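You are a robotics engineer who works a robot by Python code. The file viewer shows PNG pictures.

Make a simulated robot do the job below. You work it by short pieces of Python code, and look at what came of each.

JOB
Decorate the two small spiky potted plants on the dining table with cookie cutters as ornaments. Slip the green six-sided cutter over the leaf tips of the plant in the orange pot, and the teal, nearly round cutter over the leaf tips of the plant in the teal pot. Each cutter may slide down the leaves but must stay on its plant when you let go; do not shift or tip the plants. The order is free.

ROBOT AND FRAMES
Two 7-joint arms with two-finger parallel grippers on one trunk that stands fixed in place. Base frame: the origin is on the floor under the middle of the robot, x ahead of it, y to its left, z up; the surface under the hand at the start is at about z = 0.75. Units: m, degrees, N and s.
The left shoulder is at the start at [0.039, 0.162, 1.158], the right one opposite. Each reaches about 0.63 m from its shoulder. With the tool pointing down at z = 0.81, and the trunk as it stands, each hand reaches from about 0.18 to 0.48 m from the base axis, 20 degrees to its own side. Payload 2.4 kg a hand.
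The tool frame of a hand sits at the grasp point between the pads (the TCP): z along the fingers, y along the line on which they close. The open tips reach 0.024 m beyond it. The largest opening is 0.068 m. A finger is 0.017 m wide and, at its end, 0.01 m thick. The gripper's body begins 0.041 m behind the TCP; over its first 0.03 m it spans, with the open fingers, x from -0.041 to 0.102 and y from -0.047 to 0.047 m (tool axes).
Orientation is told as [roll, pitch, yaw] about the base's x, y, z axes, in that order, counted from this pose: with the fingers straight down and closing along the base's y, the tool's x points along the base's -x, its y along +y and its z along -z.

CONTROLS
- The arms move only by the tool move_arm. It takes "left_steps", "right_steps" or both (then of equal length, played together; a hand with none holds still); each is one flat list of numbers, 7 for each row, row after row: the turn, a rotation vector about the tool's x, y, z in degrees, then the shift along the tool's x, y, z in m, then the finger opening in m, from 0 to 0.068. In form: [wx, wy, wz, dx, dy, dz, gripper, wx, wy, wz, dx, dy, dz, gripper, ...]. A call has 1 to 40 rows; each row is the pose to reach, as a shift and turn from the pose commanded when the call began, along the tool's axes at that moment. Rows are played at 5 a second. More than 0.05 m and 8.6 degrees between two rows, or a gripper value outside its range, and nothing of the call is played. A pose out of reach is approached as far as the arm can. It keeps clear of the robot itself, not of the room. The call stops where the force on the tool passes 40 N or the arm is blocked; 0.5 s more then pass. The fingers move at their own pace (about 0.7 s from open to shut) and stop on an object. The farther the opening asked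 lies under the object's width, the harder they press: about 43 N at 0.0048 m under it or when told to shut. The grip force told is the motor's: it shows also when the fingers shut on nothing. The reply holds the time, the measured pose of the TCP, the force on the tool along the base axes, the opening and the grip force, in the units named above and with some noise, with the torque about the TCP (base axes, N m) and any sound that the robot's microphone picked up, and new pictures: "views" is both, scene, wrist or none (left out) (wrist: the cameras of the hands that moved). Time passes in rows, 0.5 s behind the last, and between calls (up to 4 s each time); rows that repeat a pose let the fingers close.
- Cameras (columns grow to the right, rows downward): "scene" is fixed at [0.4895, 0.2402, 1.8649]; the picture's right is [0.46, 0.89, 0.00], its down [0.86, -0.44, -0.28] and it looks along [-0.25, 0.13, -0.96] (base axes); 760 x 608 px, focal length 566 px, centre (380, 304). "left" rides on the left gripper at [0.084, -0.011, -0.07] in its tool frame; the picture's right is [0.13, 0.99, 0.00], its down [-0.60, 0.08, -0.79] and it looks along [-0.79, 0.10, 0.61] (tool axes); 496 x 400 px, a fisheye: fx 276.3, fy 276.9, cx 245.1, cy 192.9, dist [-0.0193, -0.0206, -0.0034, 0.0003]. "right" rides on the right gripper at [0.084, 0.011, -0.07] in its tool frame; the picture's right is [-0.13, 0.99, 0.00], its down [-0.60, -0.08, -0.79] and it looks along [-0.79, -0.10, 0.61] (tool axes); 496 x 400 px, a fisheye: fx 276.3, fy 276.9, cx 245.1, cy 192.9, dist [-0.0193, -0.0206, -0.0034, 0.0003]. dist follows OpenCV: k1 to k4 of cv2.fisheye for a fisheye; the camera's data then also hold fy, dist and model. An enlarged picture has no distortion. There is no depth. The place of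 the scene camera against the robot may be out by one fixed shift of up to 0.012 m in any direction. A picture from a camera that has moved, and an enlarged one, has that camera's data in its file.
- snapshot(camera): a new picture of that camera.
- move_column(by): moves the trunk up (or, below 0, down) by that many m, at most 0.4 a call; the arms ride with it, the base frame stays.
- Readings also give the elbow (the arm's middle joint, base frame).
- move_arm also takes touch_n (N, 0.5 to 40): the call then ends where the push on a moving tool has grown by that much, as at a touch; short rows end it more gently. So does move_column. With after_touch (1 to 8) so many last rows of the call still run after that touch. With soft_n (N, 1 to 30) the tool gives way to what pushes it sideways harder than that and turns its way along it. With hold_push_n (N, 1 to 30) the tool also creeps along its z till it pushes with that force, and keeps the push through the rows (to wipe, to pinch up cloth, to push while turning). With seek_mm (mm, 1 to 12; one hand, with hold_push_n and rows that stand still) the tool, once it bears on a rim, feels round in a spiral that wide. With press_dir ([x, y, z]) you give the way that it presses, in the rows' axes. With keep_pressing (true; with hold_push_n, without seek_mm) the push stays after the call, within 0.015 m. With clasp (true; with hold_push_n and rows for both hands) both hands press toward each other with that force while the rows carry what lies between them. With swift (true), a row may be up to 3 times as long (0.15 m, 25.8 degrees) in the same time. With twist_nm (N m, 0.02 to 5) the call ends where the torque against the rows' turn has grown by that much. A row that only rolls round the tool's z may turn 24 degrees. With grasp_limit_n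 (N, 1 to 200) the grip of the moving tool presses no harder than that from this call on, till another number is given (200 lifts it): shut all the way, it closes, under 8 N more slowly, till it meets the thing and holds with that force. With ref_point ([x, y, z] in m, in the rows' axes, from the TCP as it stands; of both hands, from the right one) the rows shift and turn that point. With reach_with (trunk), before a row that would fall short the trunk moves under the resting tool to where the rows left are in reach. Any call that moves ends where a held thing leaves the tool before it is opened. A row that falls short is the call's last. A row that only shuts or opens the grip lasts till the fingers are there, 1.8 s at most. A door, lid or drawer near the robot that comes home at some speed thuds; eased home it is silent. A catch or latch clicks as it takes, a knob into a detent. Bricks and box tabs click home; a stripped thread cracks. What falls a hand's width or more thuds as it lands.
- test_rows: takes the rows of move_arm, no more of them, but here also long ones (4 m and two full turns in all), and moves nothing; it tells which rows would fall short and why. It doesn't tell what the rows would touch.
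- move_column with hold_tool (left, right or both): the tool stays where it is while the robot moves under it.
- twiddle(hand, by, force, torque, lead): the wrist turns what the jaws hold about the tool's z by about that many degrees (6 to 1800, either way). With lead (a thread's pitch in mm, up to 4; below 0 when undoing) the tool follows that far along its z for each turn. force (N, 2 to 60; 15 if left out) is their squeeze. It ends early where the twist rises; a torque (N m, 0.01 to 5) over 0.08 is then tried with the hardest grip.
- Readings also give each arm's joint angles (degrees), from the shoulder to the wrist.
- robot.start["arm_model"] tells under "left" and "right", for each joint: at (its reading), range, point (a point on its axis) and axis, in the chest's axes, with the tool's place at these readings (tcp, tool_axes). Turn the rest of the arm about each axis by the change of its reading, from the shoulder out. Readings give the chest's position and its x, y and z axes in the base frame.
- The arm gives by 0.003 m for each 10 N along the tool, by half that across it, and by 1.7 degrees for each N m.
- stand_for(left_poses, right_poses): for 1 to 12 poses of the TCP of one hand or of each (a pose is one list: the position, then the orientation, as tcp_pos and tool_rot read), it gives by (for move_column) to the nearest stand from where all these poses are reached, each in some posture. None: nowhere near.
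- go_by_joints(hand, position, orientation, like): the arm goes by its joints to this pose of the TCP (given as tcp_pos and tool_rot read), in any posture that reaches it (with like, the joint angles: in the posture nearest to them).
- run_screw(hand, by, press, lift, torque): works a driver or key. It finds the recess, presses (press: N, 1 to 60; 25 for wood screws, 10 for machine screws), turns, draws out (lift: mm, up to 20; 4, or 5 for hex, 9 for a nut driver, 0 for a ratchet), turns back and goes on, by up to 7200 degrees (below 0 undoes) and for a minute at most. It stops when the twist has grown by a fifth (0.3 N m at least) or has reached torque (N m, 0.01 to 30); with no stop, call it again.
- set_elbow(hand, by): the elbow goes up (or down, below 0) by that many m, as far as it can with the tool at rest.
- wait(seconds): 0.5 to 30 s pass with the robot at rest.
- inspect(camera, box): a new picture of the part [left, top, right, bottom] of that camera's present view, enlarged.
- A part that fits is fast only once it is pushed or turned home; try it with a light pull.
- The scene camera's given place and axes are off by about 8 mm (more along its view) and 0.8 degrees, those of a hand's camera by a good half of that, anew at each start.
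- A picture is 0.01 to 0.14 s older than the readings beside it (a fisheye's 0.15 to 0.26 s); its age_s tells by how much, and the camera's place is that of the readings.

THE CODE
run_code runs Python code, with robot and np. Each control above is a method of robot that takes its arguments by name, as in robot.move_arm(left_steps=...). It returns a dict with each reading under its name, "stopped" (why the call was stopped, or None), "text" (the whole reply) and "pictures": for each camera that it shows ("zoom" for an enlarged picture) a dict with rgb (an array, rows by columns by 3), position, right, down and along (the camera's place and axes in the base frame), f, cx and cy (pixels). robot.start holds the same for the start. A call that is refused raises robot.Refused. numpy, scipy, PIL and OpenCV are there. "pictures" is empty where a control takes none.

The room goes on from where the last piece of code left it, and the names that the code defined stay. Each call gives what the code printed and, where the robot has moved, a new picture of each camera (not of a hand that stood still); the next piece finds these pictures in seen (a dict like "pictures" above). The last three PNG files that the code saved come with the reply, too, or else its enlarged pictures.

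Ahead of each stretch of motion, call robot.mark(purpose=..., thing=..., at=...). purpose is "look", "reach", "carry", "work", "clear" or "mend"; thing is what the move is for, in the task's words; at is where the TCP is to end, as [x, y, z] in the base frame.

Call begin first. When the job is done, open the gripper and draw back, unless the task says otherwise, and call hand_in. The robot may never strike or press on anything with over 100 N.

Request:
begin()

```text
The code runs in /workdir/runs/start0.
time: 0.0
left_tcp_pos: [0.2336, 0.3494, 1.1993]
left_tool_rot: [0.0, 0.1, 0.0]
left_force: [0.1, 0.3, -0.4]
left_ft_torque: [-0.03, 0.01, 0.0]
left_gripper_width: 0.0681
left_gripper_force: 0.0
left_joint angles: [23.3, 122.3, 4.1, 99.6, 125.8, -106.8, 10.7]
left_elbow: [0.0203, 0.3629, 1.2905]
right_tcp_pos: [0.3239, 0.0526, 1.2776]
right_tool_rot: [-0.1, 0.0, 0.1]
right_force: [0.4, -0.1, -0.9]
right_ft_torque: [0.01, 0.02, 0.0]
right_gripper_width: 0.0679
right_gripper_force: 0.1
right_joint angles: [145.6, -11.1, -107.0, 36.3, -37.8, 114.9, -128.3]
right_elbow: [0.1856, -0.0917, 1.331]
trunk travel left (down, up): [-0.372, 0.478]
chest position: [0.0234, 0.0026, 1.1592]
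chest axes: [[0.9969, -0.0002, -0.0792], [0.0, 1.0, -0.0026], [0.0792, 0.0026, 0.9969]]
at 0 s; pictures: scene, right, left
```

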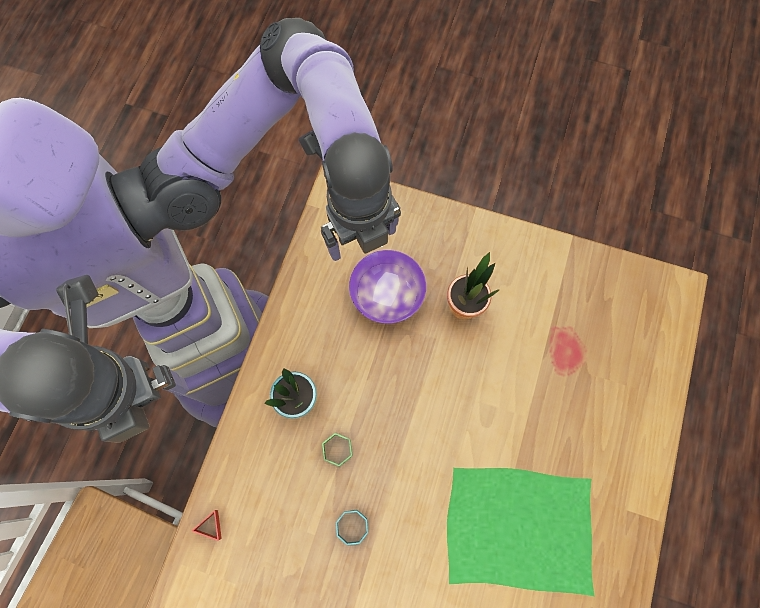

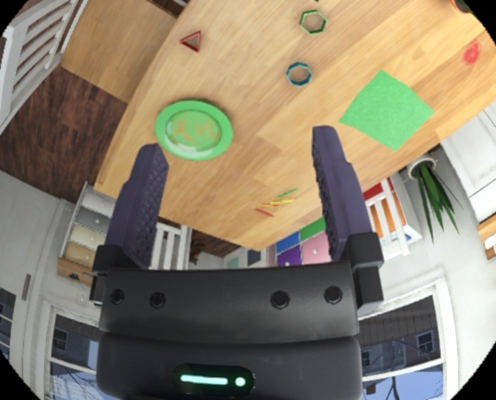

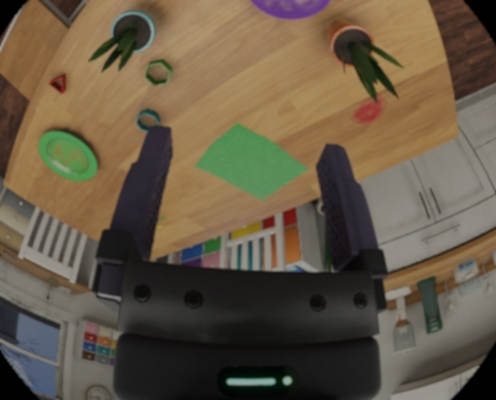

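```python
import numpy as np, cv2, pickle
from PIL import Image
print(robot.start.keys())
for k,v in robot.start['pictures'].items():
    print(k, {a:b for a,b in v.items() if a!='rgb'})
print(robot.start['arm_model'])
Z={}
def zoom(cam, box, name):
    r=robot.inspect(camera=cam, box=box)
    p=r['pictures']['zoom']
    Z[name]=p
    print(name,p['rgb'].shape,{a:b for a,b in p.items() if a!='rgb'})
    Image.fromarray(p['rgb']).save(name+'.png')
    return p
zoom('scene',[420,240,530,330],'s_orange')
zoom('scene',[240,350,350,440],'s_teal')
zoom('scene',[270,420,420,555],'s_cut');
```

```text
dict_keys(['stopped', 'text', 'time', 'left_tcp_pos', 'left_tool_rot', 'left_force', 'left_ft_torque', 'left_gripper_width', 'left_gripper_force', 'left_joint angles', 'left_elbow', 'right_tcp_pos', 'right_tool_rot', 'right_force', 'right_ft_torque', 'right_gripper_width', 'right_gripper_force', 'right_joint angles', 'right_elbow', 'trunk travel left (down, up)', 'chest position', 'chest axes', 'pictures', 'arm_model'])
scene {'position': array([0.4895, 0.2402, 1.8649]), 'right': array([0.4551, 0.8904, 0.    ]), 'down': array([ 0.8551, -0.437 , -0.2791]), 'along': array([-0.2485,  0.127 , -0.9603]), 'f': 566.1, 'cx': 380.0, 'cy': 304.0, 'age_s': 0.047}
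right {'position': array([0.2399, 0.0631, 1.3483]), 'right': array([ 0.1296,  0.9916, -0.0012]), 'down': array([ 0.604 , -0.0779,  0.7932]), 'along': array([ 0.7864, -0.1035, -0.609 ]), 'f': 276.3, 'cx': 245.1, 'cy': 192.9, 'fy': 276.9, 'dist': array([-0.0193, -0.0206, -0.0034,  0.0003]), 'model': 'fisheye', 'age_s': 0.228}
left {'position': array([0.1502, 0.3374, 1.2702]), 'right': array([-1.295e-01,  9.916e-01, -3.000e-04]), 'down': array([0.6054, 0.0793, 0.792 ]), 'along': array([ 0.7853,  0.1023, -0.6105]), 'f': 276.3, 'cx': 245.1, 'cy': 192.9, 'fy': 276.9, 'dist': array([-0.0193, -0.0206, -0.0034,  0.0003]), 'model': 'fisheye', 'age_s': 0.217}
{'left': {'at': [23.28, 122.32, 4.11, 99.58, 125.82, -106.83, 10.69], 'range': [[-66.0, 170.0], [-23.0, 147.0], [-147.0, 147.0], [2.0, 144.0], [-164.0, 164.0], [-115.0, 115.0], [-172.0, 172.0]], 'point': [[0.0159, 0.0981, 0.0004], [0.0159, 0.1592, 0.0005], [0.0006, 0.2197, 0.0359], [-0.0118, 0.36, 0.1302], [0.0512, 0.369, 0.1706], [0.1884, 0.3421, 0.2254], [0.1929, 0.3423, 0.1706]], 'axis': [[0.0002, -1.0, -0.0026], [0.9172, -0.0009, 0.3984], [0.2132, -0.8438, -0.4925], [0.4014, 0.5352, -0.7432], [-0.9138, 0.1792, -0.3645], [-0.1848, -0.9826, -0.0199], [-0.0817, -0.0048, 0.9966]], 'slides': [False, False, False, False, False, False, False], 'tcp': [0.202, 0.3429, 0.0599], 'tool_axes': [[-0.9967, 0.0003, -0.0817], [-0.0001, 1.0, 0.0048], [0.0817, 0.0048, -0.9966]]}, 'right': {'at': [145.6, -11.14, -106.97, 36.29, -37.84, 114.86, -128.28], 'range': [[-66.0, 170.0], [-23.0, 147.0], [-147.0, 147.0], [2.0, 144.0], [-164.0, 164.0], [-115.0, 115.0], [-172.0, 172.0]], 'point': [[0.016, -0.1041, -0.0002], [0.016, -0.1653, -0.0003], [0.0555, -0.1516, 0.0579], [0.1515, -0.0949, 0.1857], [0.1943, -0.0616, 0.238], [0.2732, 0.045, 0.3083],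 [0.2777, 0.0452, 0.2535]], 'axis': [[0.0002, -1.0, -0.0026], [0.8271, 0.0016, -0.562], [0.5514, 0.1913, 0.812], [-0.8229, 0.2848, 0.4917], [0.5257, 0.7102, 0.4684], [-0.7822, 0.6199, -0.062], [0.0823, 0.0043, -0.9966]], 'slides': [False, False, False, False, False, False, False], 'tcp': [0.2868, 0.0457, 0.1429], 'tool_axes': [[-0.9966, 0.0005, -0.0823], [0.0001, 1.0, 0.0043], [0.0823, 0.0043, -0.9966]]}}
s_orange (608, 760, 3) {'position': array([0.4895, 0.2402, 1.8649]), 'right': array([0.4551, 0.8904, 0.    ]), 'down': array([ 0.8551, -0.437 , -0.2791]), 'along': array([-0.2485,  0.127 , -0.9603]), 'f': 3824.5, 'cx': -261.8, 'cy': 432.4, 'age_s': 0.047}
s_teal (608, 760, 3) {'position': array([0.4895, 0.2402, 1.8649]), 'right': array([0.4551, 0.8904, 0.    ]), 'down': array([ 0.8551, -0.437 , -0.2791]), 'along': array([-0.2485,  0.127 , -0.9603]), 'f': 3824.5, 'cx': 954.2, 'cy': -310.8, 'age_s': 0.047}
s_cut (608, 760, 3) {'position': array([0.4895, 0.2402, 1.8649]), 'right': array([0.4551, 0.8904, 0.    ]), 'down': array([ 0.8551, -0.437 , -0.2791]), 'along': array([-0.2485,  0.127 , -0.9603]), 'f': 2549.7, 'cx': 537.6, 'cy': -522.4, 'age_s': 0.047}
at 0 s; pictures: s_orange.png, s_teal.png, s_cut.png
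```

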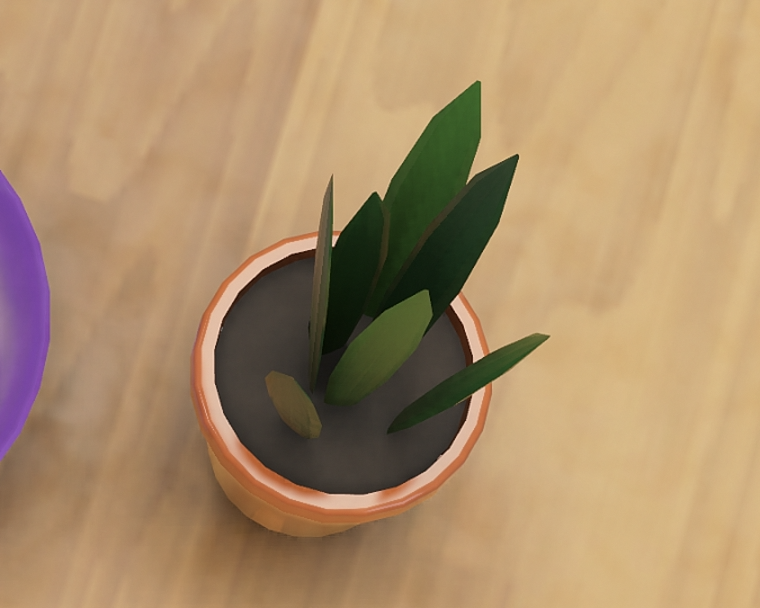

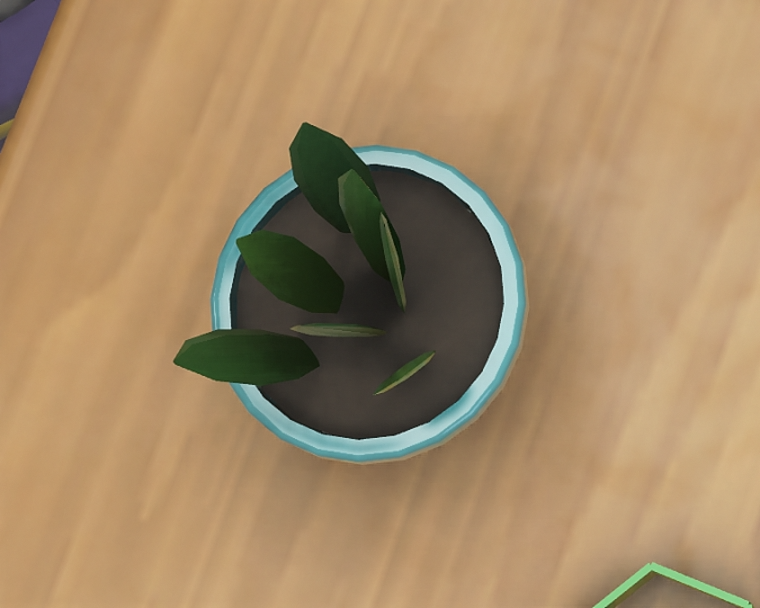

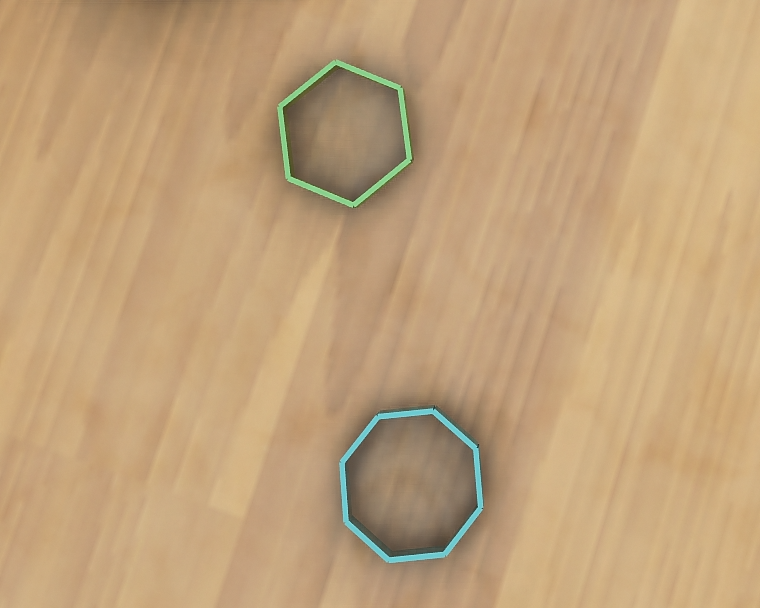

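```python
zoom('left',[315,10,425,110],'l_orange')
zoom('left',[75,0,180,85],'l_teal')
zoom('left',[100,50,210,140],'l_cut');
```

```text
l_orange (496, 496, 3) {'position': array([0.1502, 0.3374, 1.2702]), 'right': array([-1.295e-01,  9.916e-01, -3.000e-04]), 'down': array([0.6054, 0.0793, 0.792 ]), 'along': array([ 0.7853,  0.1023, -0.6105]), 'f': 666.4, 'cx': -178.9, 'cy': 695.5, 'age_s': 0.217}
l_teal (496, 496, 3) {'position': array([0.1502, 0.3374, 1.2702]), 'right': array([-1.295e-01,  9.916e-01, -3.000e-04]), 'down': array([0.6054, 0.0793, 0.792 ]), 'along': array([ 0.7853,  0.1023, -0.6105]), 'f': 703.3, 'cx': 675.1, 'cy': 778.1, 'age_s': 0.217}
l_cut (496, 496, 3) {'position': array([0.1502, 0.3374, 1.2702]), 'right': array([-1.295e-01,  9.916e-01, -3.000e-04]), 'down': array([0.6054, 0.0793, 0.792 ]), 'along': array([ 0.7853,  0.1023, -0.6105]), 'f': 927.7, 'cx': 616.1, 'cy': 640.7, 'age_s': 0.217}
at 0 s; pictures: l_orange.png, l_teal.png, l_cut.png
```

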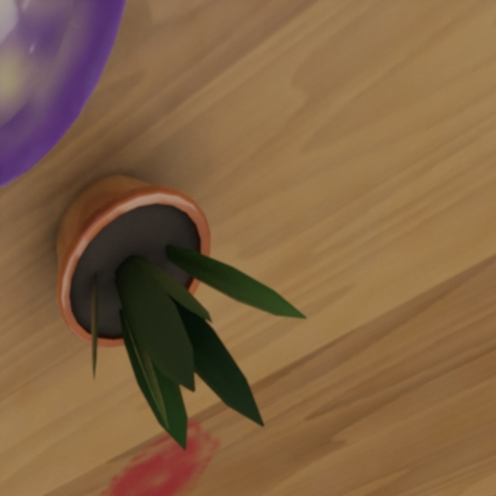

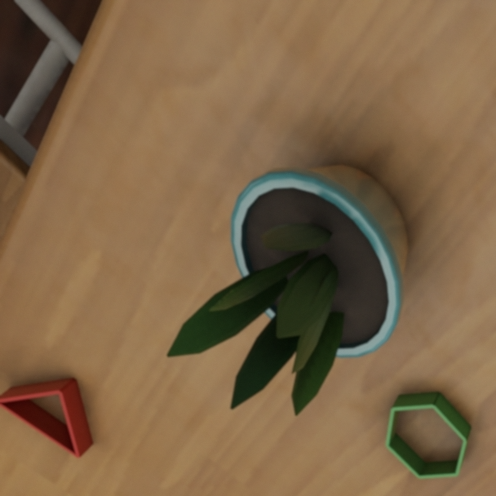

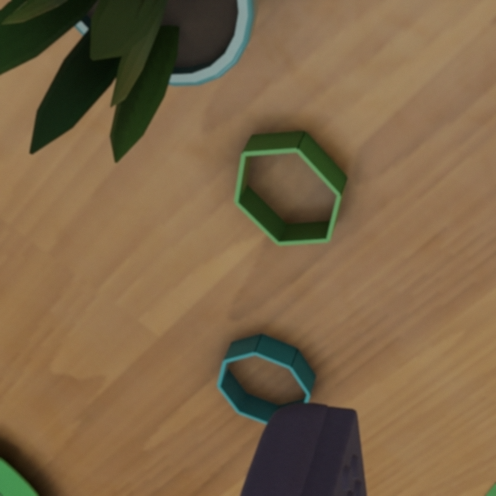

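```python
zoom('right',[255,0,365,95],'r_cut');
zoom('right',[150,0,496,200],'r_all');
```

```text
r_cut (496, 496, 3) {'position': array([0.2399, 0.0631, 1.3483]), 'right': array([ 0.1296,  0.9916, -0.0012]), 'down': array([ 0.604 , -0.0779,  0.7932]), 'along': array([ 0.7864, -0.1035, -0.609 ]), 'f': 854.5, 'cx': -21.2, 'cy': 812.3, 'age_s': 0.228}
r_all (496, 496, 3) {'position': array([0.2399, 0.0631, 1.3483]), 'right': array([ 0.1296,  0.9916, -0.0012]), 'down': array([ 0.604 , -0.0779,  0.7932]), 'along': array([ 0.7864, -0.1035, -0.609 ]), 'f': 191.1, 'cx': 85.8, 'cy': 409.7, 'age_s': 0.228}
at 0 s; pictures: r_cut.png, r_all.png
```

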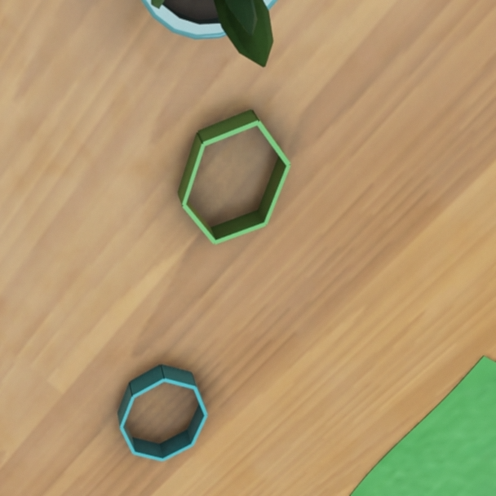

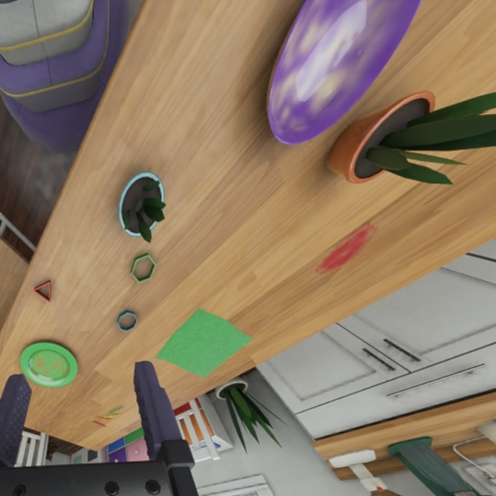

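```python
np.set_printoptions(precision=4, suppress=True)
def ray(p,u,v):
    if p.get('model')=='fisheye':
        K=np.array([[p['f'],0,p['cx']],[0,p['fy'],p['cy']],[0,0,1.]])
        x,y=cv2.fisheye.undistortPoints(np.array([[[u,v]]],float),K,np.array(p['dist'],float))[0,0]
    else:
        x=(u-p['cx'])/p['f']; y=(v-p['cy'])/p['f']
    d=p['along']+x*p['right']+y*p['down']
    return np.array(p['position']),d/np.linalg.norm(d)
def proj(p,X):
    d=np.array(X)-p['position']
    x,y,z=d@p['right'],d@p['down'],d@p['along']
    if p.get('model')=='fisheye':
        r=np.hypot(x,y); th=np.arctan2(r,z); k=p['dist']
        td=th*(1+k[0]*th**2+k[1]*th**4+k[2]*th**6+k[3]*th**8)
        return np.stack([p['cx']+p['f']*td*x/r,p['cy']+p['fy']*td*y/r],-1)
    return np.stack([p['cx']+p['f']*x/z,p['cy']+p['f']*y/z],-1)
def onz(p,u,v,z):
    o,d=ray(p,u,v); return o+d*(z-o[2])/d[2]
def tri(obs):
    A=np.zeros((3,3));b=np.zeros(3);R=[]
    for n,u,v in obs:
        o,d=ray(Z[n],u,v);M=np.eye(3)-np.outer(d,d);A+=M;b+=M@o;R.append((M,o))
    X=np.linalg.solve(A,b)
    return X,np.array([np.linalg.norm(M@(X-o)) for M,o in R])
hs=[(336,62),(401,88),(410,159),(353,205),(289,179),(280,106)]
os_=[(379,416),(433,410),(476,447),(481,507),(444,554),(389,560),(346,521),(342,462)]
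hl=[(244,154),(298,150),(340,195),(329,240),(279,243),(237,202)]
hr=[(204,144),(258,122),(289,164),(266,223),(215,241),(184,206)]
for n,L in (('s_cut',hs),('l_cut',hl),('r_cut',hr),('s_cut',os_)):
    P=np.array([onz(Z[n],u,v,0.77) for u,v in L]);print(n,P,P.mean(0))
zoom('right',[255,0,345,4],'r_teal');
```

```text
s_cut [[0.3949 0.1936 0.77  ]
 [0.4168 0.2132 0.77  ]
 [0.4443 0.2039 0.77  ]
 [0.45   0.1748 0.77  ]
 [0.4286 0.1557 0.77  ]
 [0.4004 0.165  0.77  ]] [0.4225 0.1844 0.77  ]
l_cut [[0.4036 0.1731 0.77  ]
 [0.3978 0.2015 0.77  ]
 [0.4192 0.2208 0.77  ]
 [0.4463 0.212  0.77  ]
 [0.4518 0.1836 0.77  ]
 [0.4305 0.1645 0.77  ]] [0.4249 0.1926 0.77  ]
r_cut [[0.4036 0.166  0.77  ]
 [0.3976 0.1942 0.77  ]
 [0.419  0.2138 0.77  ]
 [0.4466 0.2049 0.77  ]
 [0.4522 0.1761 0.77  ]
 [0.4318 0.1568 0.77  ]] [0.4251 0.1853 0.77  ]
s_cut [[0.5285 0.1483 0.77  ]
 [0.5364 0.1687 0.77  ]
 [0.5569 0.1779 0.77  ]
 [0.5779 0.1696 0.77  ]
 [0.5868 0.1486 0.77  ]
 [0.5788 0.1281 0.77  ]
 [0.558  0.1192 0.77  ]
 [0.5374 0.1274 0.77  ]] [0.5576 0.1485 0.77  ]
r_teal (496, 496, 3) {'position': array([0.2399, 0.0631, 1.3483]), 'right': array([ 0.1296,  0.9916, -0.0012]), 'down': array([ 0.604 , -0.0779,  0.7932]), 'along': array([ 0.7864, -0.1035, -0.609 ]), 'f': 1144.7, 'cx': -49.9, 'cy': 1248.1, 'age_s': 0.228}
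at 0 s; pictures: r_teal.png
```

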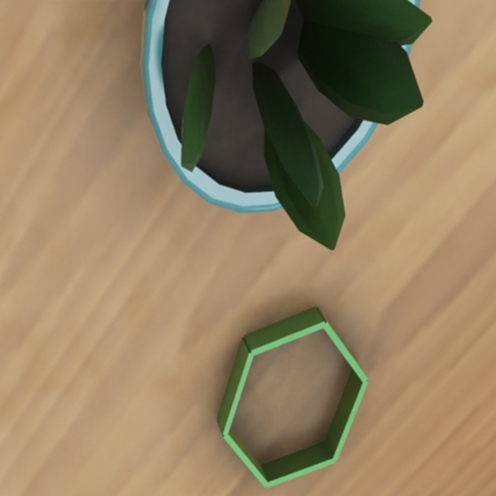

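```python
zoom('right',[235,0,385,2],'r_teal2');
zoom('right',[420,0,496,30],'r_orange');
```

```text
r_teal2 (496, 496, 3) {'position': array([0.2399, 0.0631, 1.3483]), 'right': array([ 0.1296,  0.9916, -0.0012]), 'down': array([ 0.604 , -0.0779,  0.7932]), 'along': array([ 0.7864, -0.1035, -0.609 ]), 'f': 646.5, 'cx': 28.8, 'cy': 841.3, 'age_s': 0.228}
r_orange (496, 496, 3) {'position': array([0.2399, 0.0631, 1.3483]), 'right': array([ 0.1296,  0.9916, -0.0012]), 'down': array([ 0.604 , -0.0779,  0.7932]), 'along': array([ 0.7864, -0.1035, -0.609 ]), 'f': 380.7, 'cx': -320.7, 'cy': 816.3, 'age_s': 0.228}
at 0 s; pictures: r_teal2.png, r_orange.png
```

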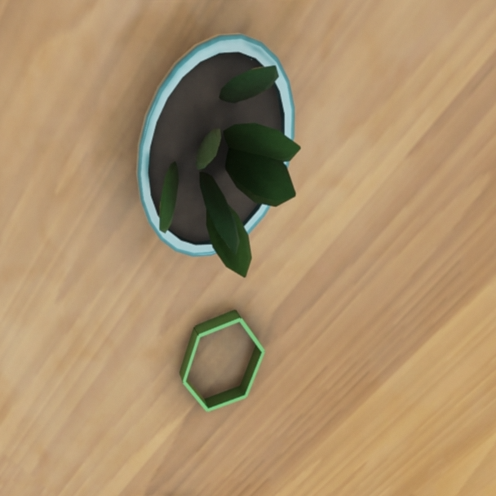

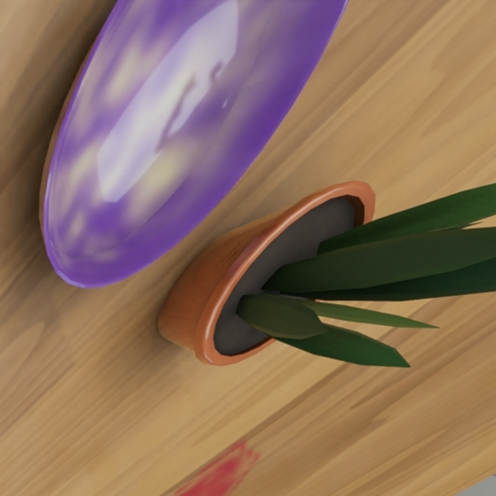

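```python
ts=dict(A=(305,123),B=(351,170),C=(383,213),D=(237,240),E=(292,329),F=(174,361),G=(375,394))
tl=[(167,354),(232,407),(297,414),(211,309),(278,336),(295,372),(263,240)]
tr=[(277,72),(300,149),(295,196),(245,276),(235,252),(163,231),(200,168)]
for k,(u,v) in ts.items():
    out=[]
    for i,a in enumerate(tl):
        for j,b in enumerate(tr):
            X,r=tri([('s_teal',u,v),('l_teal',*a),('r_teal2',*b)])
            out.append((r.sum(),i,j,X))
    out.sort(key=lambda t:t[0])
    print(k,[(round(o[0],4),o[1],o[2],o[3]) for o in out[:3]])
print()
os2=dict(A=(478,82),B=(517,155),C=(548,337),D=(428,291),E=(375,193),F=(332,176),G=(270,373))
ol=[(305,317),(262,425),(185,448),(193,390),(210,320),(94,378),(168,428)]
for k,(u,v) in os2.items():
    out=[]
    for i,a in enumerate(ol):
        X,r=tri([('s_orange',u,v),('l_orange',*a)])
        out.append((r.sum(),i,X))
    out.sort(key=lambda t:t[0])
    print(k,[(round(o[0],4),o[1],o[2]) for o in out[:3]])
```

```text
A [(np.float64(0.0099), 6, 0, array([0.2708, 0.1705, 0.9007])), (np.float64(0.0166), 0, 1, array([0.2866, 0.1669, 0.983 ])), (np.float64(0.0172), 3, 1, array([0.2838, 0.1706, 0.9564]))]
B [(np.float64(0.0103), 6, 0, array([0.2767, 0.1713, 0.8881])), (np.float64(0.0114), 4, 1, array([0.294 , 0.1781, 0.9314])), (np.float64(0.0192), 3, 1, array([0.2897, 0.1715, 0.9462]))]
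C [(np.float64(0.0057), 4, 1, array([0.2993, 0.1783, 0.9217])), (np.float64(0.0144), 4, 2, array([0.3045, 0.1783, 0.9242])), (np.float64(0.0146), 5, 2, array([0.3083, 0.1802, 0.9309]))]
D [(np.float64(0.0178), 3, 6, array([0.2952, 0.1414, 0.91  ])), (np.float64(0.0218), 0, 6, array([0.2977, 0.1389, 0.9438])), (np.float64(0.0235), 0, 1, array([0.2941, 0.1562, 0.9724]))]
E [(np.float64(0.0114), 1, 4, array([0.324 , 0.1513, 0.9397])), (np.float64(0.0147), 3, 6, array([0.3059, 0.1397, 0.8895])), (np.float64(0.0188), 1, 3, array([0.3263, 0.1535, 0.9454]))]
F [(np.float64(0.0113), 0, 5, array([0.3146, 0.1197, 0.9195])), (np.float64(0.0283), 0, 6, array([0.3064, 0.1273, 0.9294])), (np.float64(0.0322), 3, 5, array([0.3126, 0.1217, 0.8833]))]
G [(np.float64(0.0116), 5, 4, array([0.3353, 0.1597, 0.882 ])), (np.float64(0.0145), 2, 3, array([0.3414, 0.1629, 0.9066])), (np.float64(0.0156), 1, 3, array([0.3367, 0.1556, 0.9288]))]

A [(np.float64(0.0002), 0, array([0.2554, 0.5727, 0.949 ])), (np.float64(0.0109), 1, array([0.2746, 0.5446, 1.0119])), (np.float64(0.0378), 2, array([0.2824, 0.5274, 1.0217]))]
B [(np.float64(0.0007), 1, array([0.2868, 0.5565, 0.9894])), (np.float64(0.0121), 0, array([0.267 , 0.5873, 0.9206])), (np.float64(0.0293), 4, array([0.2739, 0.5723, 0.9064]))]
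C [(np.float64(0.0009), 2, array([0.323 , 0.5536, 0.9511])), (np.float64(0.0012), 3, array([0.3143, 0.5699, 0.9036])), (np.float64(0.0055), 4, array([0.3015, 0.5942, 0.8387]))]
D [(np.float64(0.0003), 6, array([0.3031, 0.5261, 0.9712])), (np.float64(0.0086), 2, array([0.3044, 0.525 , 0.987 ])), (np.float64(0.0092), 3, array([0.2959, 0.5381, 0.9469]))]
E [(np.float64(0.0002), 4, array([0.2666, 0.5383, 0.9364])), (np.float64(0.003), 3, array([0.2785, 0.5219, 0.9826])), (np.float64(0.003), 2, array([0.2868, 0.5108, 1.0173]))]
F [(np.float64(0.0003), 3, array([0.2726, 0.5118, 0.9963])), (np.float64(0.0004), 2, array([0.2808, 0.5015, 1.0288])), (np.float64(0.0028), 4, array([0.2611, 0.5267, 0.9533]))]
G [(np.float64(0.0045), 5, array([0.2974, 0.4907, 0.9433])), (np.float64(0.0387), 6, array([0.2984, 0.4939, 0.9904])), (np.float64(0.0457), 2, array([0.2994, 0.4925, 1.0065]))]
at 0 s; pictures: none, as the robot has not moved
```

```python
def zq(cam, box, name):
    r=robot.inspect(camera=cam, box=box); p=r['pictures']['zoom']; p['cam']=cam; Z[name]=p; return p
for n in Z: Z[n]['cam']={'s':'scene','l':'left','r':'right'}[n[0]]
k=0
for (u,v) in [(280,160),(480,190),(200,310),(400,310),(150,448),(350,448),(500,400)]:
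    zq('scene',[u,v,u+200,v+160],'sT%d'%k);k+=1
k=0
for (u,v) in [(40,0),(160,0),(280,0),(100,80),(220,80),(330,40)]:
    zq('left',[u,v,u+130,v+110],'lT%d'%k);k+=1
k=0
for (u,v) in [(150,0),(260,0),(360,0),(300,60)]:
    zq('right',[u,v,u+130,v+100],'rT%d'%k);k+=1
X0,X1,Y0,Y1=0.15,0.95,-0.15,0.85
def ortho(p,z=0.75,res=0.001):
    xs=np.arange(X0,X1,res);ys=np.arange(Y0,Y1,res)
    G=np.stack(list(np.meshgrid(xs,ys,indexing='ij'))+[np.full((len(xs),len(ys)),z)],-1)
    uv=proj(p,G).astype(np.float32)
    h,w=p['rgb'].shape[:2]
    m=(uv[...,0]>1)&(uv[...,0]<w-2)&(uv[...,1]>1)&(uv[...,1]<h-2)&((G-p['position'])@p['along']>0)
    return cv2.remap(p['rgb'],uv[...,0],uv[...,1],cv2.INTER_LINEAR),m
def mosaic(names):
    out=None
    for n in names:
        im,m=ortho(Z[n])
        if out is None: out=np.zeros_like(im)
        out[m]=im[m]
    return out
for c in 'slr':
    Image.fromarray(mosaic([n for n in Z if n.startswith(c+'T')])).save('o_%s.png'%c)
for poses in ([[0.558,0.149,0.78,0,0,0]],[[0.558,0.149,0.78,0,-20,0]],[[0.558,0.149,0.78,0,-30,0]],[[0.424,0.187,0.78,0,0,0]],[[0.29,0.53,1.05,0,0,45]],[[0.558,0.149,0.78,0,0,0],[0.424,0.187,0.78,0,0,0],[0.29,0.53,1.05,0,0,45],[0.31,0.16,0.98,0,0,0]]):
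    print(poses, robot.stand_for(left_poses=poses)['text'])
print(robot.stand_for(right_poses=[[0.558,0.149,0.78,0,0,0]])['text'])
```

```text
[[0.558, 0.149, 0.78, 0, 0, 0]] by: None
[[0.558, 0.149, 0.78, 0, -20, 0]] by: -0.3
[[0.558, 0.149, 0.78, 0, -30, 0]] by: -0.3
[[0.424, 0.187, 0.78, 0, 0, 0]] by: -0.2
[[0.29, 0.53, 1.05, 0, 0, 45]] by: None
[[0.558, 0.149, 0.78, 0, 0, 0], [0.424, 0.187, 0.78, 0, 0, 0], [0.29, 0.53, 1.05, 0, 0, 45], [0.31, 0.16, 0.98, 0, 0, 0]] by: None
by: None
at 0 s; pictures: scene, o_s.png, o_l.png, o_r.png
```

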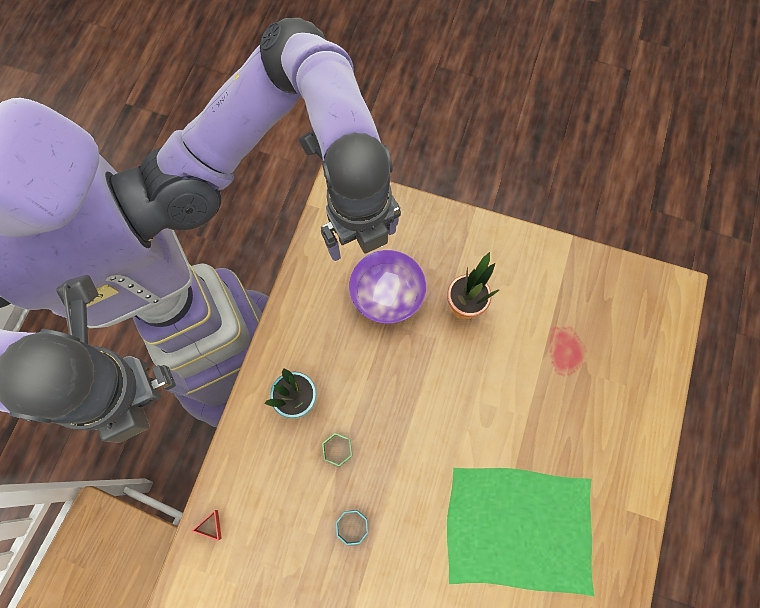

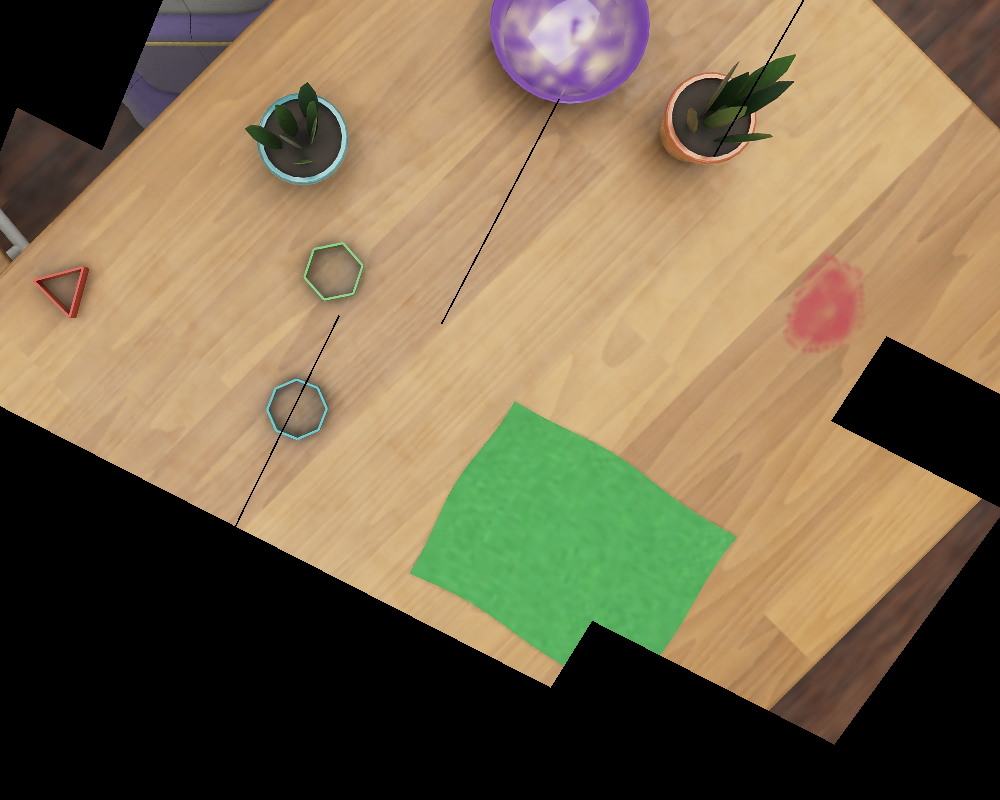

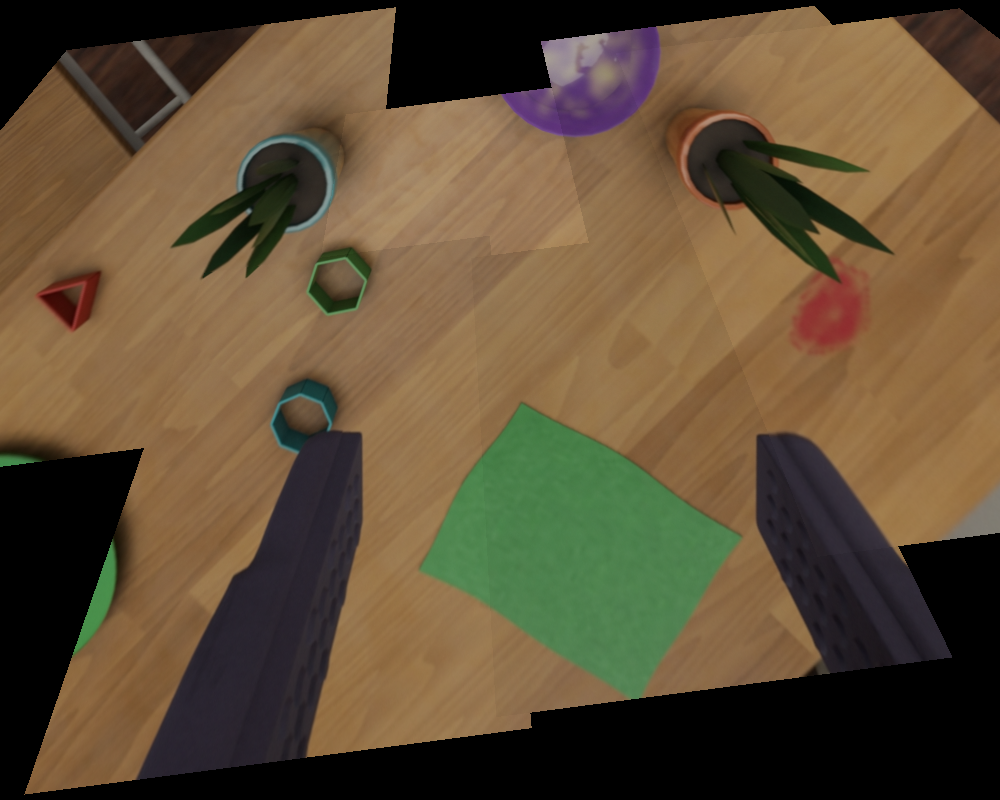

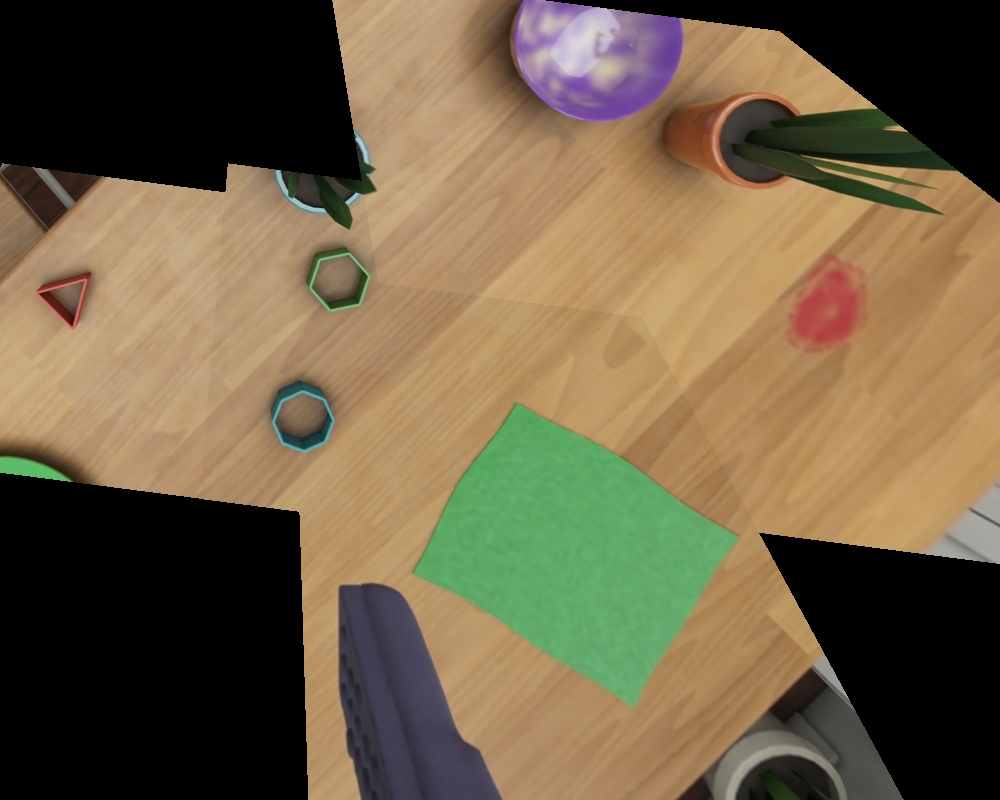

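```python
import time
from scipy.spatial.transform import Rotation as Rot, Slerp
R0=np.diag([-1.,1,-1])
def rpy2R(r): return Rot.from_euler('xyz',r,degrees=True).as_matrix()@R0
def R2rpy(R): return Rot.from_matrix(R@R0.T).as_euler('xyz',degrees=True)
S=robot.start
def row(p0,Ra,p,R,g):
    return list(np.degrees(Rot.from_matrix(Ra.T@R).as_rotvec()))+list(Ra.T@(np.array(p)-p0))+[g]
def test(hand,poses,st=None):
    st=st or S
    p0=np.array(st[hand+'_tcp_pos']);Ra=rpy2R(st[hand+'_tool_rot'])
    rows=sum([row(p0,Ra,p[:3],rpy2R(p[3:]),0.068) for p in poses],[])
    return robot.test_rows(**{hand+'_steps':[float(x) for x in rows]})
t=time.time()
for p in ([0.29,0.53,1.05,0,0,45],[0.29,0.53,1.02,0,-20,45],[0.424,0.187,0.78,0,0,-78],[0.558,0.149,0.78,0,0,-22],[0.558,0.149,0.78,0,-25,-22]):
    print(p,test('left',[p])['text'],time.time()-t)
for p in ([0.424,0.187,0.78,0,0,101],[0.558,0.149,0.78,0,-25,22],[0.558,0.149,0.78,0,-45,22],[0.31,0.16,0.96,0,-25,45]):
    print('R',p,test('right',[p])['text'],time.time()-t)
```

```text
[0.29, 0.53, 1.05, 0, 0, 45] every row is in reach 0.06772947311401367
[0.29, 0.53, 1.02, 0, -20, 45] every row is in reach 0.12379598617553711
[0.424, 0.187, 0.78, 0, 0, -78] left hand would fall short: row 1 (row 1: joint 1, 2 at its end (1 is at the shoulder); short by 0.109 m and 18.0 degrees; another posture of the arm reaches the last pose; with reach_with the robot looks for a place from which the rows are in reach) 0.2475118637084961
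[0.558, 0.149, 0.78, 0, 0, -22] left hand would fall short: row 1 (row 1: joint 1, 2 at its end (1 is at the shoulder); short by 0.214 m and 8.0 degrees; no clear posture reaches the last pose from here; with reach_with the robot looks for a place from which the rows are in reach) 0.4656813144683838
[0.558, 0.149, 0.78, 0, -25, -22] left hand would fall short: row 1 (row 1: joint 1, 2 at its end (1 is at the shoulder); short by 0.175 m and 10.0 degrees; the last pose is in reach with the trunk moved by -0.2 m; with reach_with the robot looks for a place from which the rows are in reach) 0.6113321781158447
R [0.424, 0.187, 0.78, 0, 0, 101] right hand would fall short: row 1 (row 1: joint 7 at its end (1 is at the shoulder); short by 0.234 m and 45.0 degrees; no clear posture reaches the last pose from here; with reach_with the robot looks for a place from which the rows are in reach) 0.8167386054992676
R [0.558, 0.149, 0.78, 0, -25, 22] right hand would fall short: row 1 (row 1: joint 2 at its end (1 is at the shoulder); short by 0.22 m and 13.0 degrees; no clear posture reaches the last pose from here; with reach_with the robot looks for a place from which the rows are in reach) 1.0242314338684082
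R [0.558, 0.149, 0.78, 0, -45, 22] right hand would fall short: row 1 (row 1: joint 2 at its end (1 is at the shoulder); short by 0.147 m and 13.0 degrees; the last pose is in reach with the trunk moved by -0.25 m; with reach_with the robot looks for a place from which the rows are in reach) 1.211442470550537
R [0.31, 0.16, 0.96, 0, -25, 45] every row is in reach 1.2829585075378418
at 0 s; pictures: scene
```

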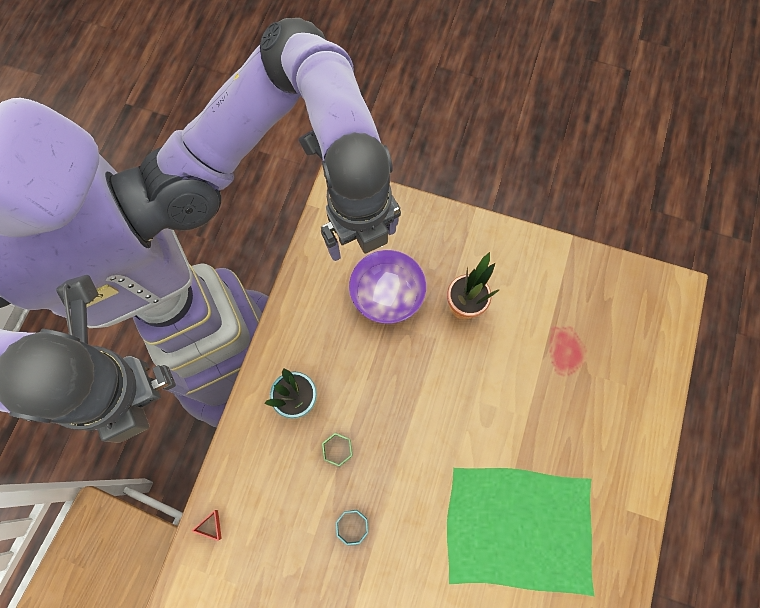

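```python
def sf(p): return robot.stand_for(left_poses=[[float(x) for x in p]])['by']
for z in np.arange(0.6,1.7,0.1):
    lo,hi=0.4,1.0;b=None
    for i in range(8):
        m=(lo+hi)/2
        r=sf([m,0.162,z,0,-90,0])
        if r is None: hi=m
        else: lo=m;b=r
    print(round(z,2),round(lo,3),b)
for z in np.arange(0.6,1.5,0.1):
    lo,hi=0.4,1.0;b=None
    for i in range(8):
        m=(lo+hi)/2
        r=test('left',[[m,0.162,z,0,-89,0]])['text']
        if 'no clear posture' in r or 'lean' in r: hi=m
        else: lo=m;b=r
    print(round(z,2),round(lo,3),b)
```

```text
0.6 0.618 -0.3
0.7 0.672 -0.3
0.8 0.695 -0.3
0.9 0.695 -0.3
1.0 0.674 -0.2
1.1 0.655 -0.1
1.2 0.641 0.0
1.3 0.632 0.1
1.4 0.627 0.2
1.5 0.623 0.3
1.6 0.623 0.4
0.6 0.693 left hand would fall short: row 1 (row 1: joint 1 at its end (1 is at the shoulder); short by 0.383 m and 44.0 degrees; the last pose is in reach with the trunk moved by -0.35 m; with reach_with the robot looks for a place from which the rows are in reach)
0.7 0.728 left hand would fall short: row 1 (row 1: joint 1, 2 at its end (1 is at the shoulder); short by 0.326 m and 40.0 degrees; the last pose is in reach with the trunk moved by -0.35 m; with reach_with the robot looks for a place from which the rows are in reach)
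0.8 0.737 left hand would fall short: row 1 (row 1: joint 1, 2 at its end (1 is at the shoulder); short by 0.265 m and 35.0 degrees; the last pose is in reach with the trunk moved by -0.35 m; with reach_with the robot looks for a place from which the rows are in reach)
0.9 0.726 left hand would fall short: row 1 (row 1: joint 1, 2 at its end (1 is at the shoulder); short by 0.199 m and 29.0 degrees; the last pose is in reach with the trunk moved by -0.35 m; with reach_with the robot looks for a place from which the rows are in reach)
1.0 0.702 left hand would fall short: row 1 (row 1: joint 1, 2 at its end (1 is at the shoulder); short by 0.134 m and 22.0 degrees; the last pose is in reach with the trunk moved by -0.25 m; with reach_with the robot looks for a place from which the rows are in reach)
1.1 0.681 left hand would fall short: row 1 (row 1: joint 1, 2 at its end (1 is at the shoulder); short by 0.084 m and 15.0 degrees; the last pose is in reach with the trunk moved by -0.1 m; with reach_with the robot looks for a place from which the rows are in reach)
1.2 0.667 left hand would fall short: row 1 (row 1: joint 1, 2 at its end (1 is at the shoulder); short by 0.061 m and 11.0 degrees; another posture of the arm reaches the last pose; with reach_with the robot looks for a place from which the rows are in reach)
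1.3 0.658 left hand would fall short: row 1 (row 1: joint 2 at its end (1 is at the shoulder); short by 0.082 m and 15.0 degrees; the last pose is in reach with the trunk moved by 0.1 m; with reach_with the robot looks for a place from which the rows are in reach)
1.4 0.653 left hand would fall short: row 1 (row 1: joint 2 at its end (1 is at the shoulder); short by 0.146 m and 25.0 degrees; the last pose is in reach with the trunk moved by 0.2 m; with reach_with the robot looks for a place from which the rows are in reach)
at 0 s; pictures: scene
```

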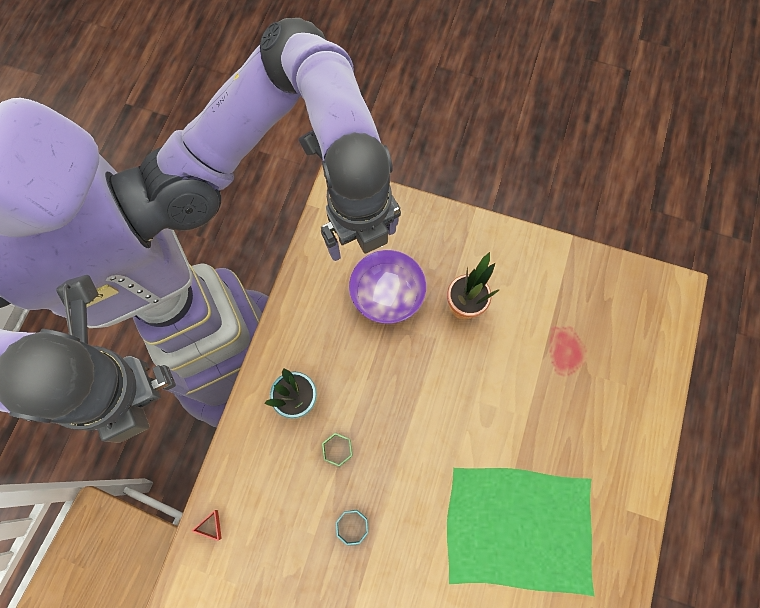

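```python
from scipy.optimize import least_squares
def hp(im):
    g=cv2.cvtColor(im,cv2.COLOR_RGB2GRAY).astype(np.float32)
    g=np.log(g+5)
    return cv2.GaussianBlur(g,(0,0),1.3)-cv2.GaussianBlur(g,(0,0),7)
def woodmask(im,m):
    h=cv2.cvtColor(im,cv2.COLOR_RGB2HSV)
    w=(h[...,0]>9)&(h[...,0]<23)&(h[...,1]>60)&(h[...,1]<160)&(h[...,2]>95)&m
    xs=np.arange(X0,X1,0.001)[:,None];ys=np.arange(Y0,Y1,0.001)[None,:]
    w&=(xs+ys>0.30)&(ys-xs<0.55)&(xs+ys<1.47)
    return cv2.erode(w.astype(np.uint8),np.ones((15,15),np.uint8))>0
def match(na,nb,H=26,Sr=12,step=30,cams=None,z=0.75):
    pa,pb=(cams or Z)[na],(cams or Z)[nb]
    A,ma=ortho(pa,z);B,mb=ortho(pb,z)
    wa=woodmask(A,ma);wb=woodmask(B,mb)
    if (wa&wb).sum()<3000: return []
    A=hp(A);B=hp(B);out=[]
    for i in range(H+Sr,A.shape[0]-H-Sr,step):
        for j in range(H+Sr,A.shape[1]-H-Sr,step):
            if not(wa[i-H:i+H,j-H:j+H].all() and wb[i-H:i+H,j-H:j+H].all()): continue
            c=cv2.matchTemplate(B[i-H-Sr:i+H+Sr,j-H-Sr:j+H+Sr],A[i-H:i+H,j-H:j+H],cv2.TM_CCOEFF_NORMED)
            a,b=np.unravel_index(c.argmax(),c.shape)
            if c[a,b]<0.7 or min(a,b)<1 or max(a,b)>2*Sr-1: continue
            Hh=np.array([[c[a+1,b]+c[a-1,b]-2*c[a,b],(c[a+1,b+1]+c[a-1,b-1]-c[a+1,b-1]-c[a-1,b+1])/4],[0,c[a,b+1]+c[a,b-1]-2*c[a,b]]]);Hh[1,0]=Hh[0,1]
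            if np.linalg.eigvalsh(-Hh)[0]<0.008: continue
            d=-np.linalg.solve(Hh,[(c[a+1,b]-c[a-1,b])/2,(c[a,b+1]-c[a,b-1])/2])
            if np.abs(d).max()>1.5: continue
            Pa=np.array([X0+i*.001,Y0+j*.001,z]);Pb=Pa+np.array([a-Sr+d[0],b-Sr+d[1],0])*.001
            out.append((na,proj(pa,Pa),nb,proj(pb,Pb)))
    return out
TM=[]
for a in [n for n in Z if n.startswith('sT')]:
    for b in [n for n in Z if n.startswith('lT') or n.startswith('rT')]:
        TM+=match(a,b)
print(len(TM),sum(m[2][0]=='l' for m in TM))
CI={'scene':0,'left':1,'right':2}
def corr(p,x):
    c=x[6*CI[p['cam']]:6*CI[p['cam']]+6]
    M=np.stack([p['right'],p['down'],p['along']],1)
    M2=M@Rot.from_rotvec(c[3:]).as_matrix()
    q=dict(p);q['position']=p['position']+M@c[:3];q['right'],q['down'],q['along']=M2.T
    return q
sig=np.array([.008,.008,.012,.01,.01,.01]+[.003,.003,.004,.006,.006,.006]*2)
def res(x):
    C={n:corr(Z[n],x) for n in Z}
    r=[(onz(C[a],*ua,x[18])-onz(C[b],*ub,x[18]))[:2]/0.0007 for a,ua,b,ub in TM]
    return np.concatenate(r+[x[:18]/sig,[(x[18]-0.75)/0.005]])
sol=least_squares(res,np.r_[np.zeros(18),0.75],loss='soft_l1',x_scale=0.01)
xc=sol.x;print(xc[:18].reshape(3,6),xc[18],np.median(np.abs(sol.fun))*0.7)
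```

```text
144 46
[[-0.0033  0.0048  0.0238  0.0019  0.0022 -0.0057]
 [-0.004   0.0006 -0.0011 -0.0086 -0.0051 -0.0079]
 [ 0.0098 -0.0023  0.0009 -0.0051 -0.0024 -0.0009]] 0.7700350037638002 0.21046396970736403
at 0 s; pictures: none, as the robot has not moved
```

```python
PT={}
for k,i in dict(A=0,B=1,C=2,D=6,E=4,F=3).items(): PT['o'+k]=[('s_orange',*os2[k]),('l_orange',*ol[i])]
for i in range(6): PT['h%d'%i]=[('s_cut',*hs[(i+5)%6]),('l_cut',*hl[i]),('r_cut',*hr[i])]
def triC(C,obs):
    A=np.zeros((3,3));b=np.zeros(3)
    rs=[ray(C[n],u,v) for n,u,v in obs]
    X=None
    for it in range(2):
        A=np.zeros((3,3));b=np.zeros(3)
        for (o,d),(n,u,v) in zip(rs,obs):
            w=1 if X is None else (C[n]['f']/np.linalg.norm(X-o))**2
            M=(np.eye(3)-np.outer(d,d))*w;A+=M;b+=M@o
        X=np.linalg.solve(A,b)
    return X,np.concatenate([proj(C[n],X)-(u,v) for n,u,v in obs])
def rob(r): return np.sign(r)*np.sqrt(2*(np.sqrt(1+r*r)-1))
def res(x,keys):
    C={n:corr(Z[n],x) for n in Z}
    r=[rob((proj(C[b],onz(C[a],*ua,x[18]))-ub)/0.6) for a,ua,b,ub in TM]
    r+=[rob(triC(C,PT[k])[1]/1.0) for k in keys]
    return np.concatenate(r+[x[:18]/sig,[(x[18]-0.75)/0.004]])
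sol=least_squares(res,np.r_[np.zeros(18),0.75],x_scale=0.01,args=([k for k in PT if k[0]=='h'],))
xc=sol.x;print(xc[:18].reshape(3,6),xc[18],np.median(np.abs(sol.fun)))
C={n:corr(Z[n],xc) for n in Z}
for k in PT: print(k,*triC(C,PT[k]))
for k,(u,v) in ts.items():
    out=[]
    for i,a in enumerate(tl):
        for j,b in enumerate(tr):
            X,r=triC(C,[('s_teal',u,v),('l_teal',*a),('r_teal2',*b)])
            out.append((float(np.linalg.norm(r)),i,j,X))
    out.sort(key=lambda t:t[0])
    print(k,[(round(o[0],1),o[1],o[2],o[3]) for o in out[:2]])
for k,(u,v) in os2.items():
    out=[]
    for i,a in enumerate(ol):
        X,r=triC(C,[('s_orange',u,v),('l_orange',*a)])
        out.append((float(np.linalg.norm(r)),i,X,proj(C['r_orange'],X).round()))
    out.sort(key=lambda t:t[0])
    print(k,[(round(o[0],1),*o[1:]) for o in out[:2]])
```

```text
[[ 0.0002  0.0073 -0.0006  0.001   0.0023 -0.0046]
 [-0.001  -0.0012 -0.0029 -0.0087 -0.0062 -0.0073]
 [ 0.0018  0.0008  0.0006 -0.005  -0.0033 -0.0003]] 0.7495360255283509 0.39136902335875134
oA [0.2591 0.5753 0.9395] [-0.0813  0.0179 -0.4973  0.0057]
oB [0.2909 0.5587 0.9817] [-0.2212  0.2444  0.4508 -0.0855]
oC [0.3279 0.5551 0.9436] [-0.0312 -0.0073 -0.6226 -0.0332]
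oD [0.3077 0.5277 0.9634] [-0.1332  0.1338 -0.0087 -0.0507]
oE [0.2706 0.5404 0.9268] [-0.3065  0.3608  0.9899 -0.1718]
oF [0.2767 0.5135 0.9879] [-0.1412  0.1463  0.0691 -0.0635]
h0 [0.4081 0.1657 0.7698] [ 0.1446 -0.0356 -0.1917 -0.0536 -0.2448  0.0974]
h1 [0.4024 0.1942 0.769 ] [ 0.1485 -0.0366 -0.3185 -0.3127 -0.1482  0.4301]
h2 [0.4242 0.2138 0.7689] [ 0.0156 -0.072  -0.1026 -0.3066 -0.2106  0.6887]
h3 [0.4517 0.2047 0.7691] [ 0.2473 -0.1274 -0.3555 -0.2103 -0.3647  0.4005]
h4 [0.4575 0.1757 0.7688] [ 0.4493 -0.2846 -0.5602 -0.3656 -0.6289  0.7278]
h5 [0.4363 0.1565 0.7688] [ 0.3087 -0.0074 -0.2663  0.3567 -0.4041 -0.6177]
A [(10.4, 6, 0, array([0.275 , 0.1683, 0.901 ])), (39.5, 1, 1, array([0.2955, 0.1733, 0.986 ]))]
B [(2.9, 4, 1, array([0.298 , 0.1759, 0.9323])), (31.4, 5, 1, array([0.3009, 0.1773, 0.9427]))]
C [(9.1, 5, 2, array([0.3116, 0.1785, 0.9331])), (29.3, 2, 2, array([0.3152, 0.1795, 0.9503]))]
D [(18.3, 3, 6, array([0.2978, 0.1415, 0.9144])), (37.8, 0, 6, array([0.3029, 0.1424, 0.9451]))]
E [(6.1, 1, 4, array([0.3283, 0.1484, 0.9406])), (22.2, 1, 3, array([0.3297, 0.1496, 0.9467]))]
F [(4.5, 0, 5, array([0.3188, 0.1174, 0.9209])), (41.5, 3, 5, array([0.3139, 0.1154, 0.8885]))]
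G [(16.9, 2, 3, array([0.346 , 0.1578, 0.907 ])), (17.2, 5, 4, array([0.3412, 0.1551, 0.8799]))]
A [(0.5, 0, array([0.2591, 0.5753, 0.9395]), array([617., 165.])), (24.6, 1, array([0.277 , 0.5493, 1.0059]), array([687., 218.]))]
B [(0.6, 1, array([0.2909, 0.5587, 0.9817]), array([588., 268.])), (25.5, 0, array([0.273 , 0.5868, 0.9088]), array([526., 216.]))]
C [(0.4, 3, array([0.3191, 0.5718, 0.8952]), array([375., 339.])), (0.6, 2, array([0.3279, 0.5551, 0.9436]), array([407., 367.]))]
D [(0.2, 6, array([0.3077, 0.5277, 0.9634]), array([436., 329.])), (17.1, 3, array([0.3016, 0.5374, 0.937 ]), array([418., 309.]))]
E [(1.1, 4, array([0.2706, 0.5404, 0.9268]), array([477., 223.])), (5.7, 2, array([0.2908, 0.5131, 1.0101]), array([558., 284.]))]
F [(0.2, 3, array([0.2767, 0.5135, 0.9879]), array([545., 239.])), (0.8, 2, array([0.285 , 0.503 , 1.0213]), array([584., 267.]))]
G [(5.9, 5, array([0.3024, 0.4908, 0.9342]), array([328., 327.])), (81.3, 6, array([0.3085, 0.4847, 0.9773]), array([377., 346.]))]
at 0 s; pictures: none, as the robot has not moved
```

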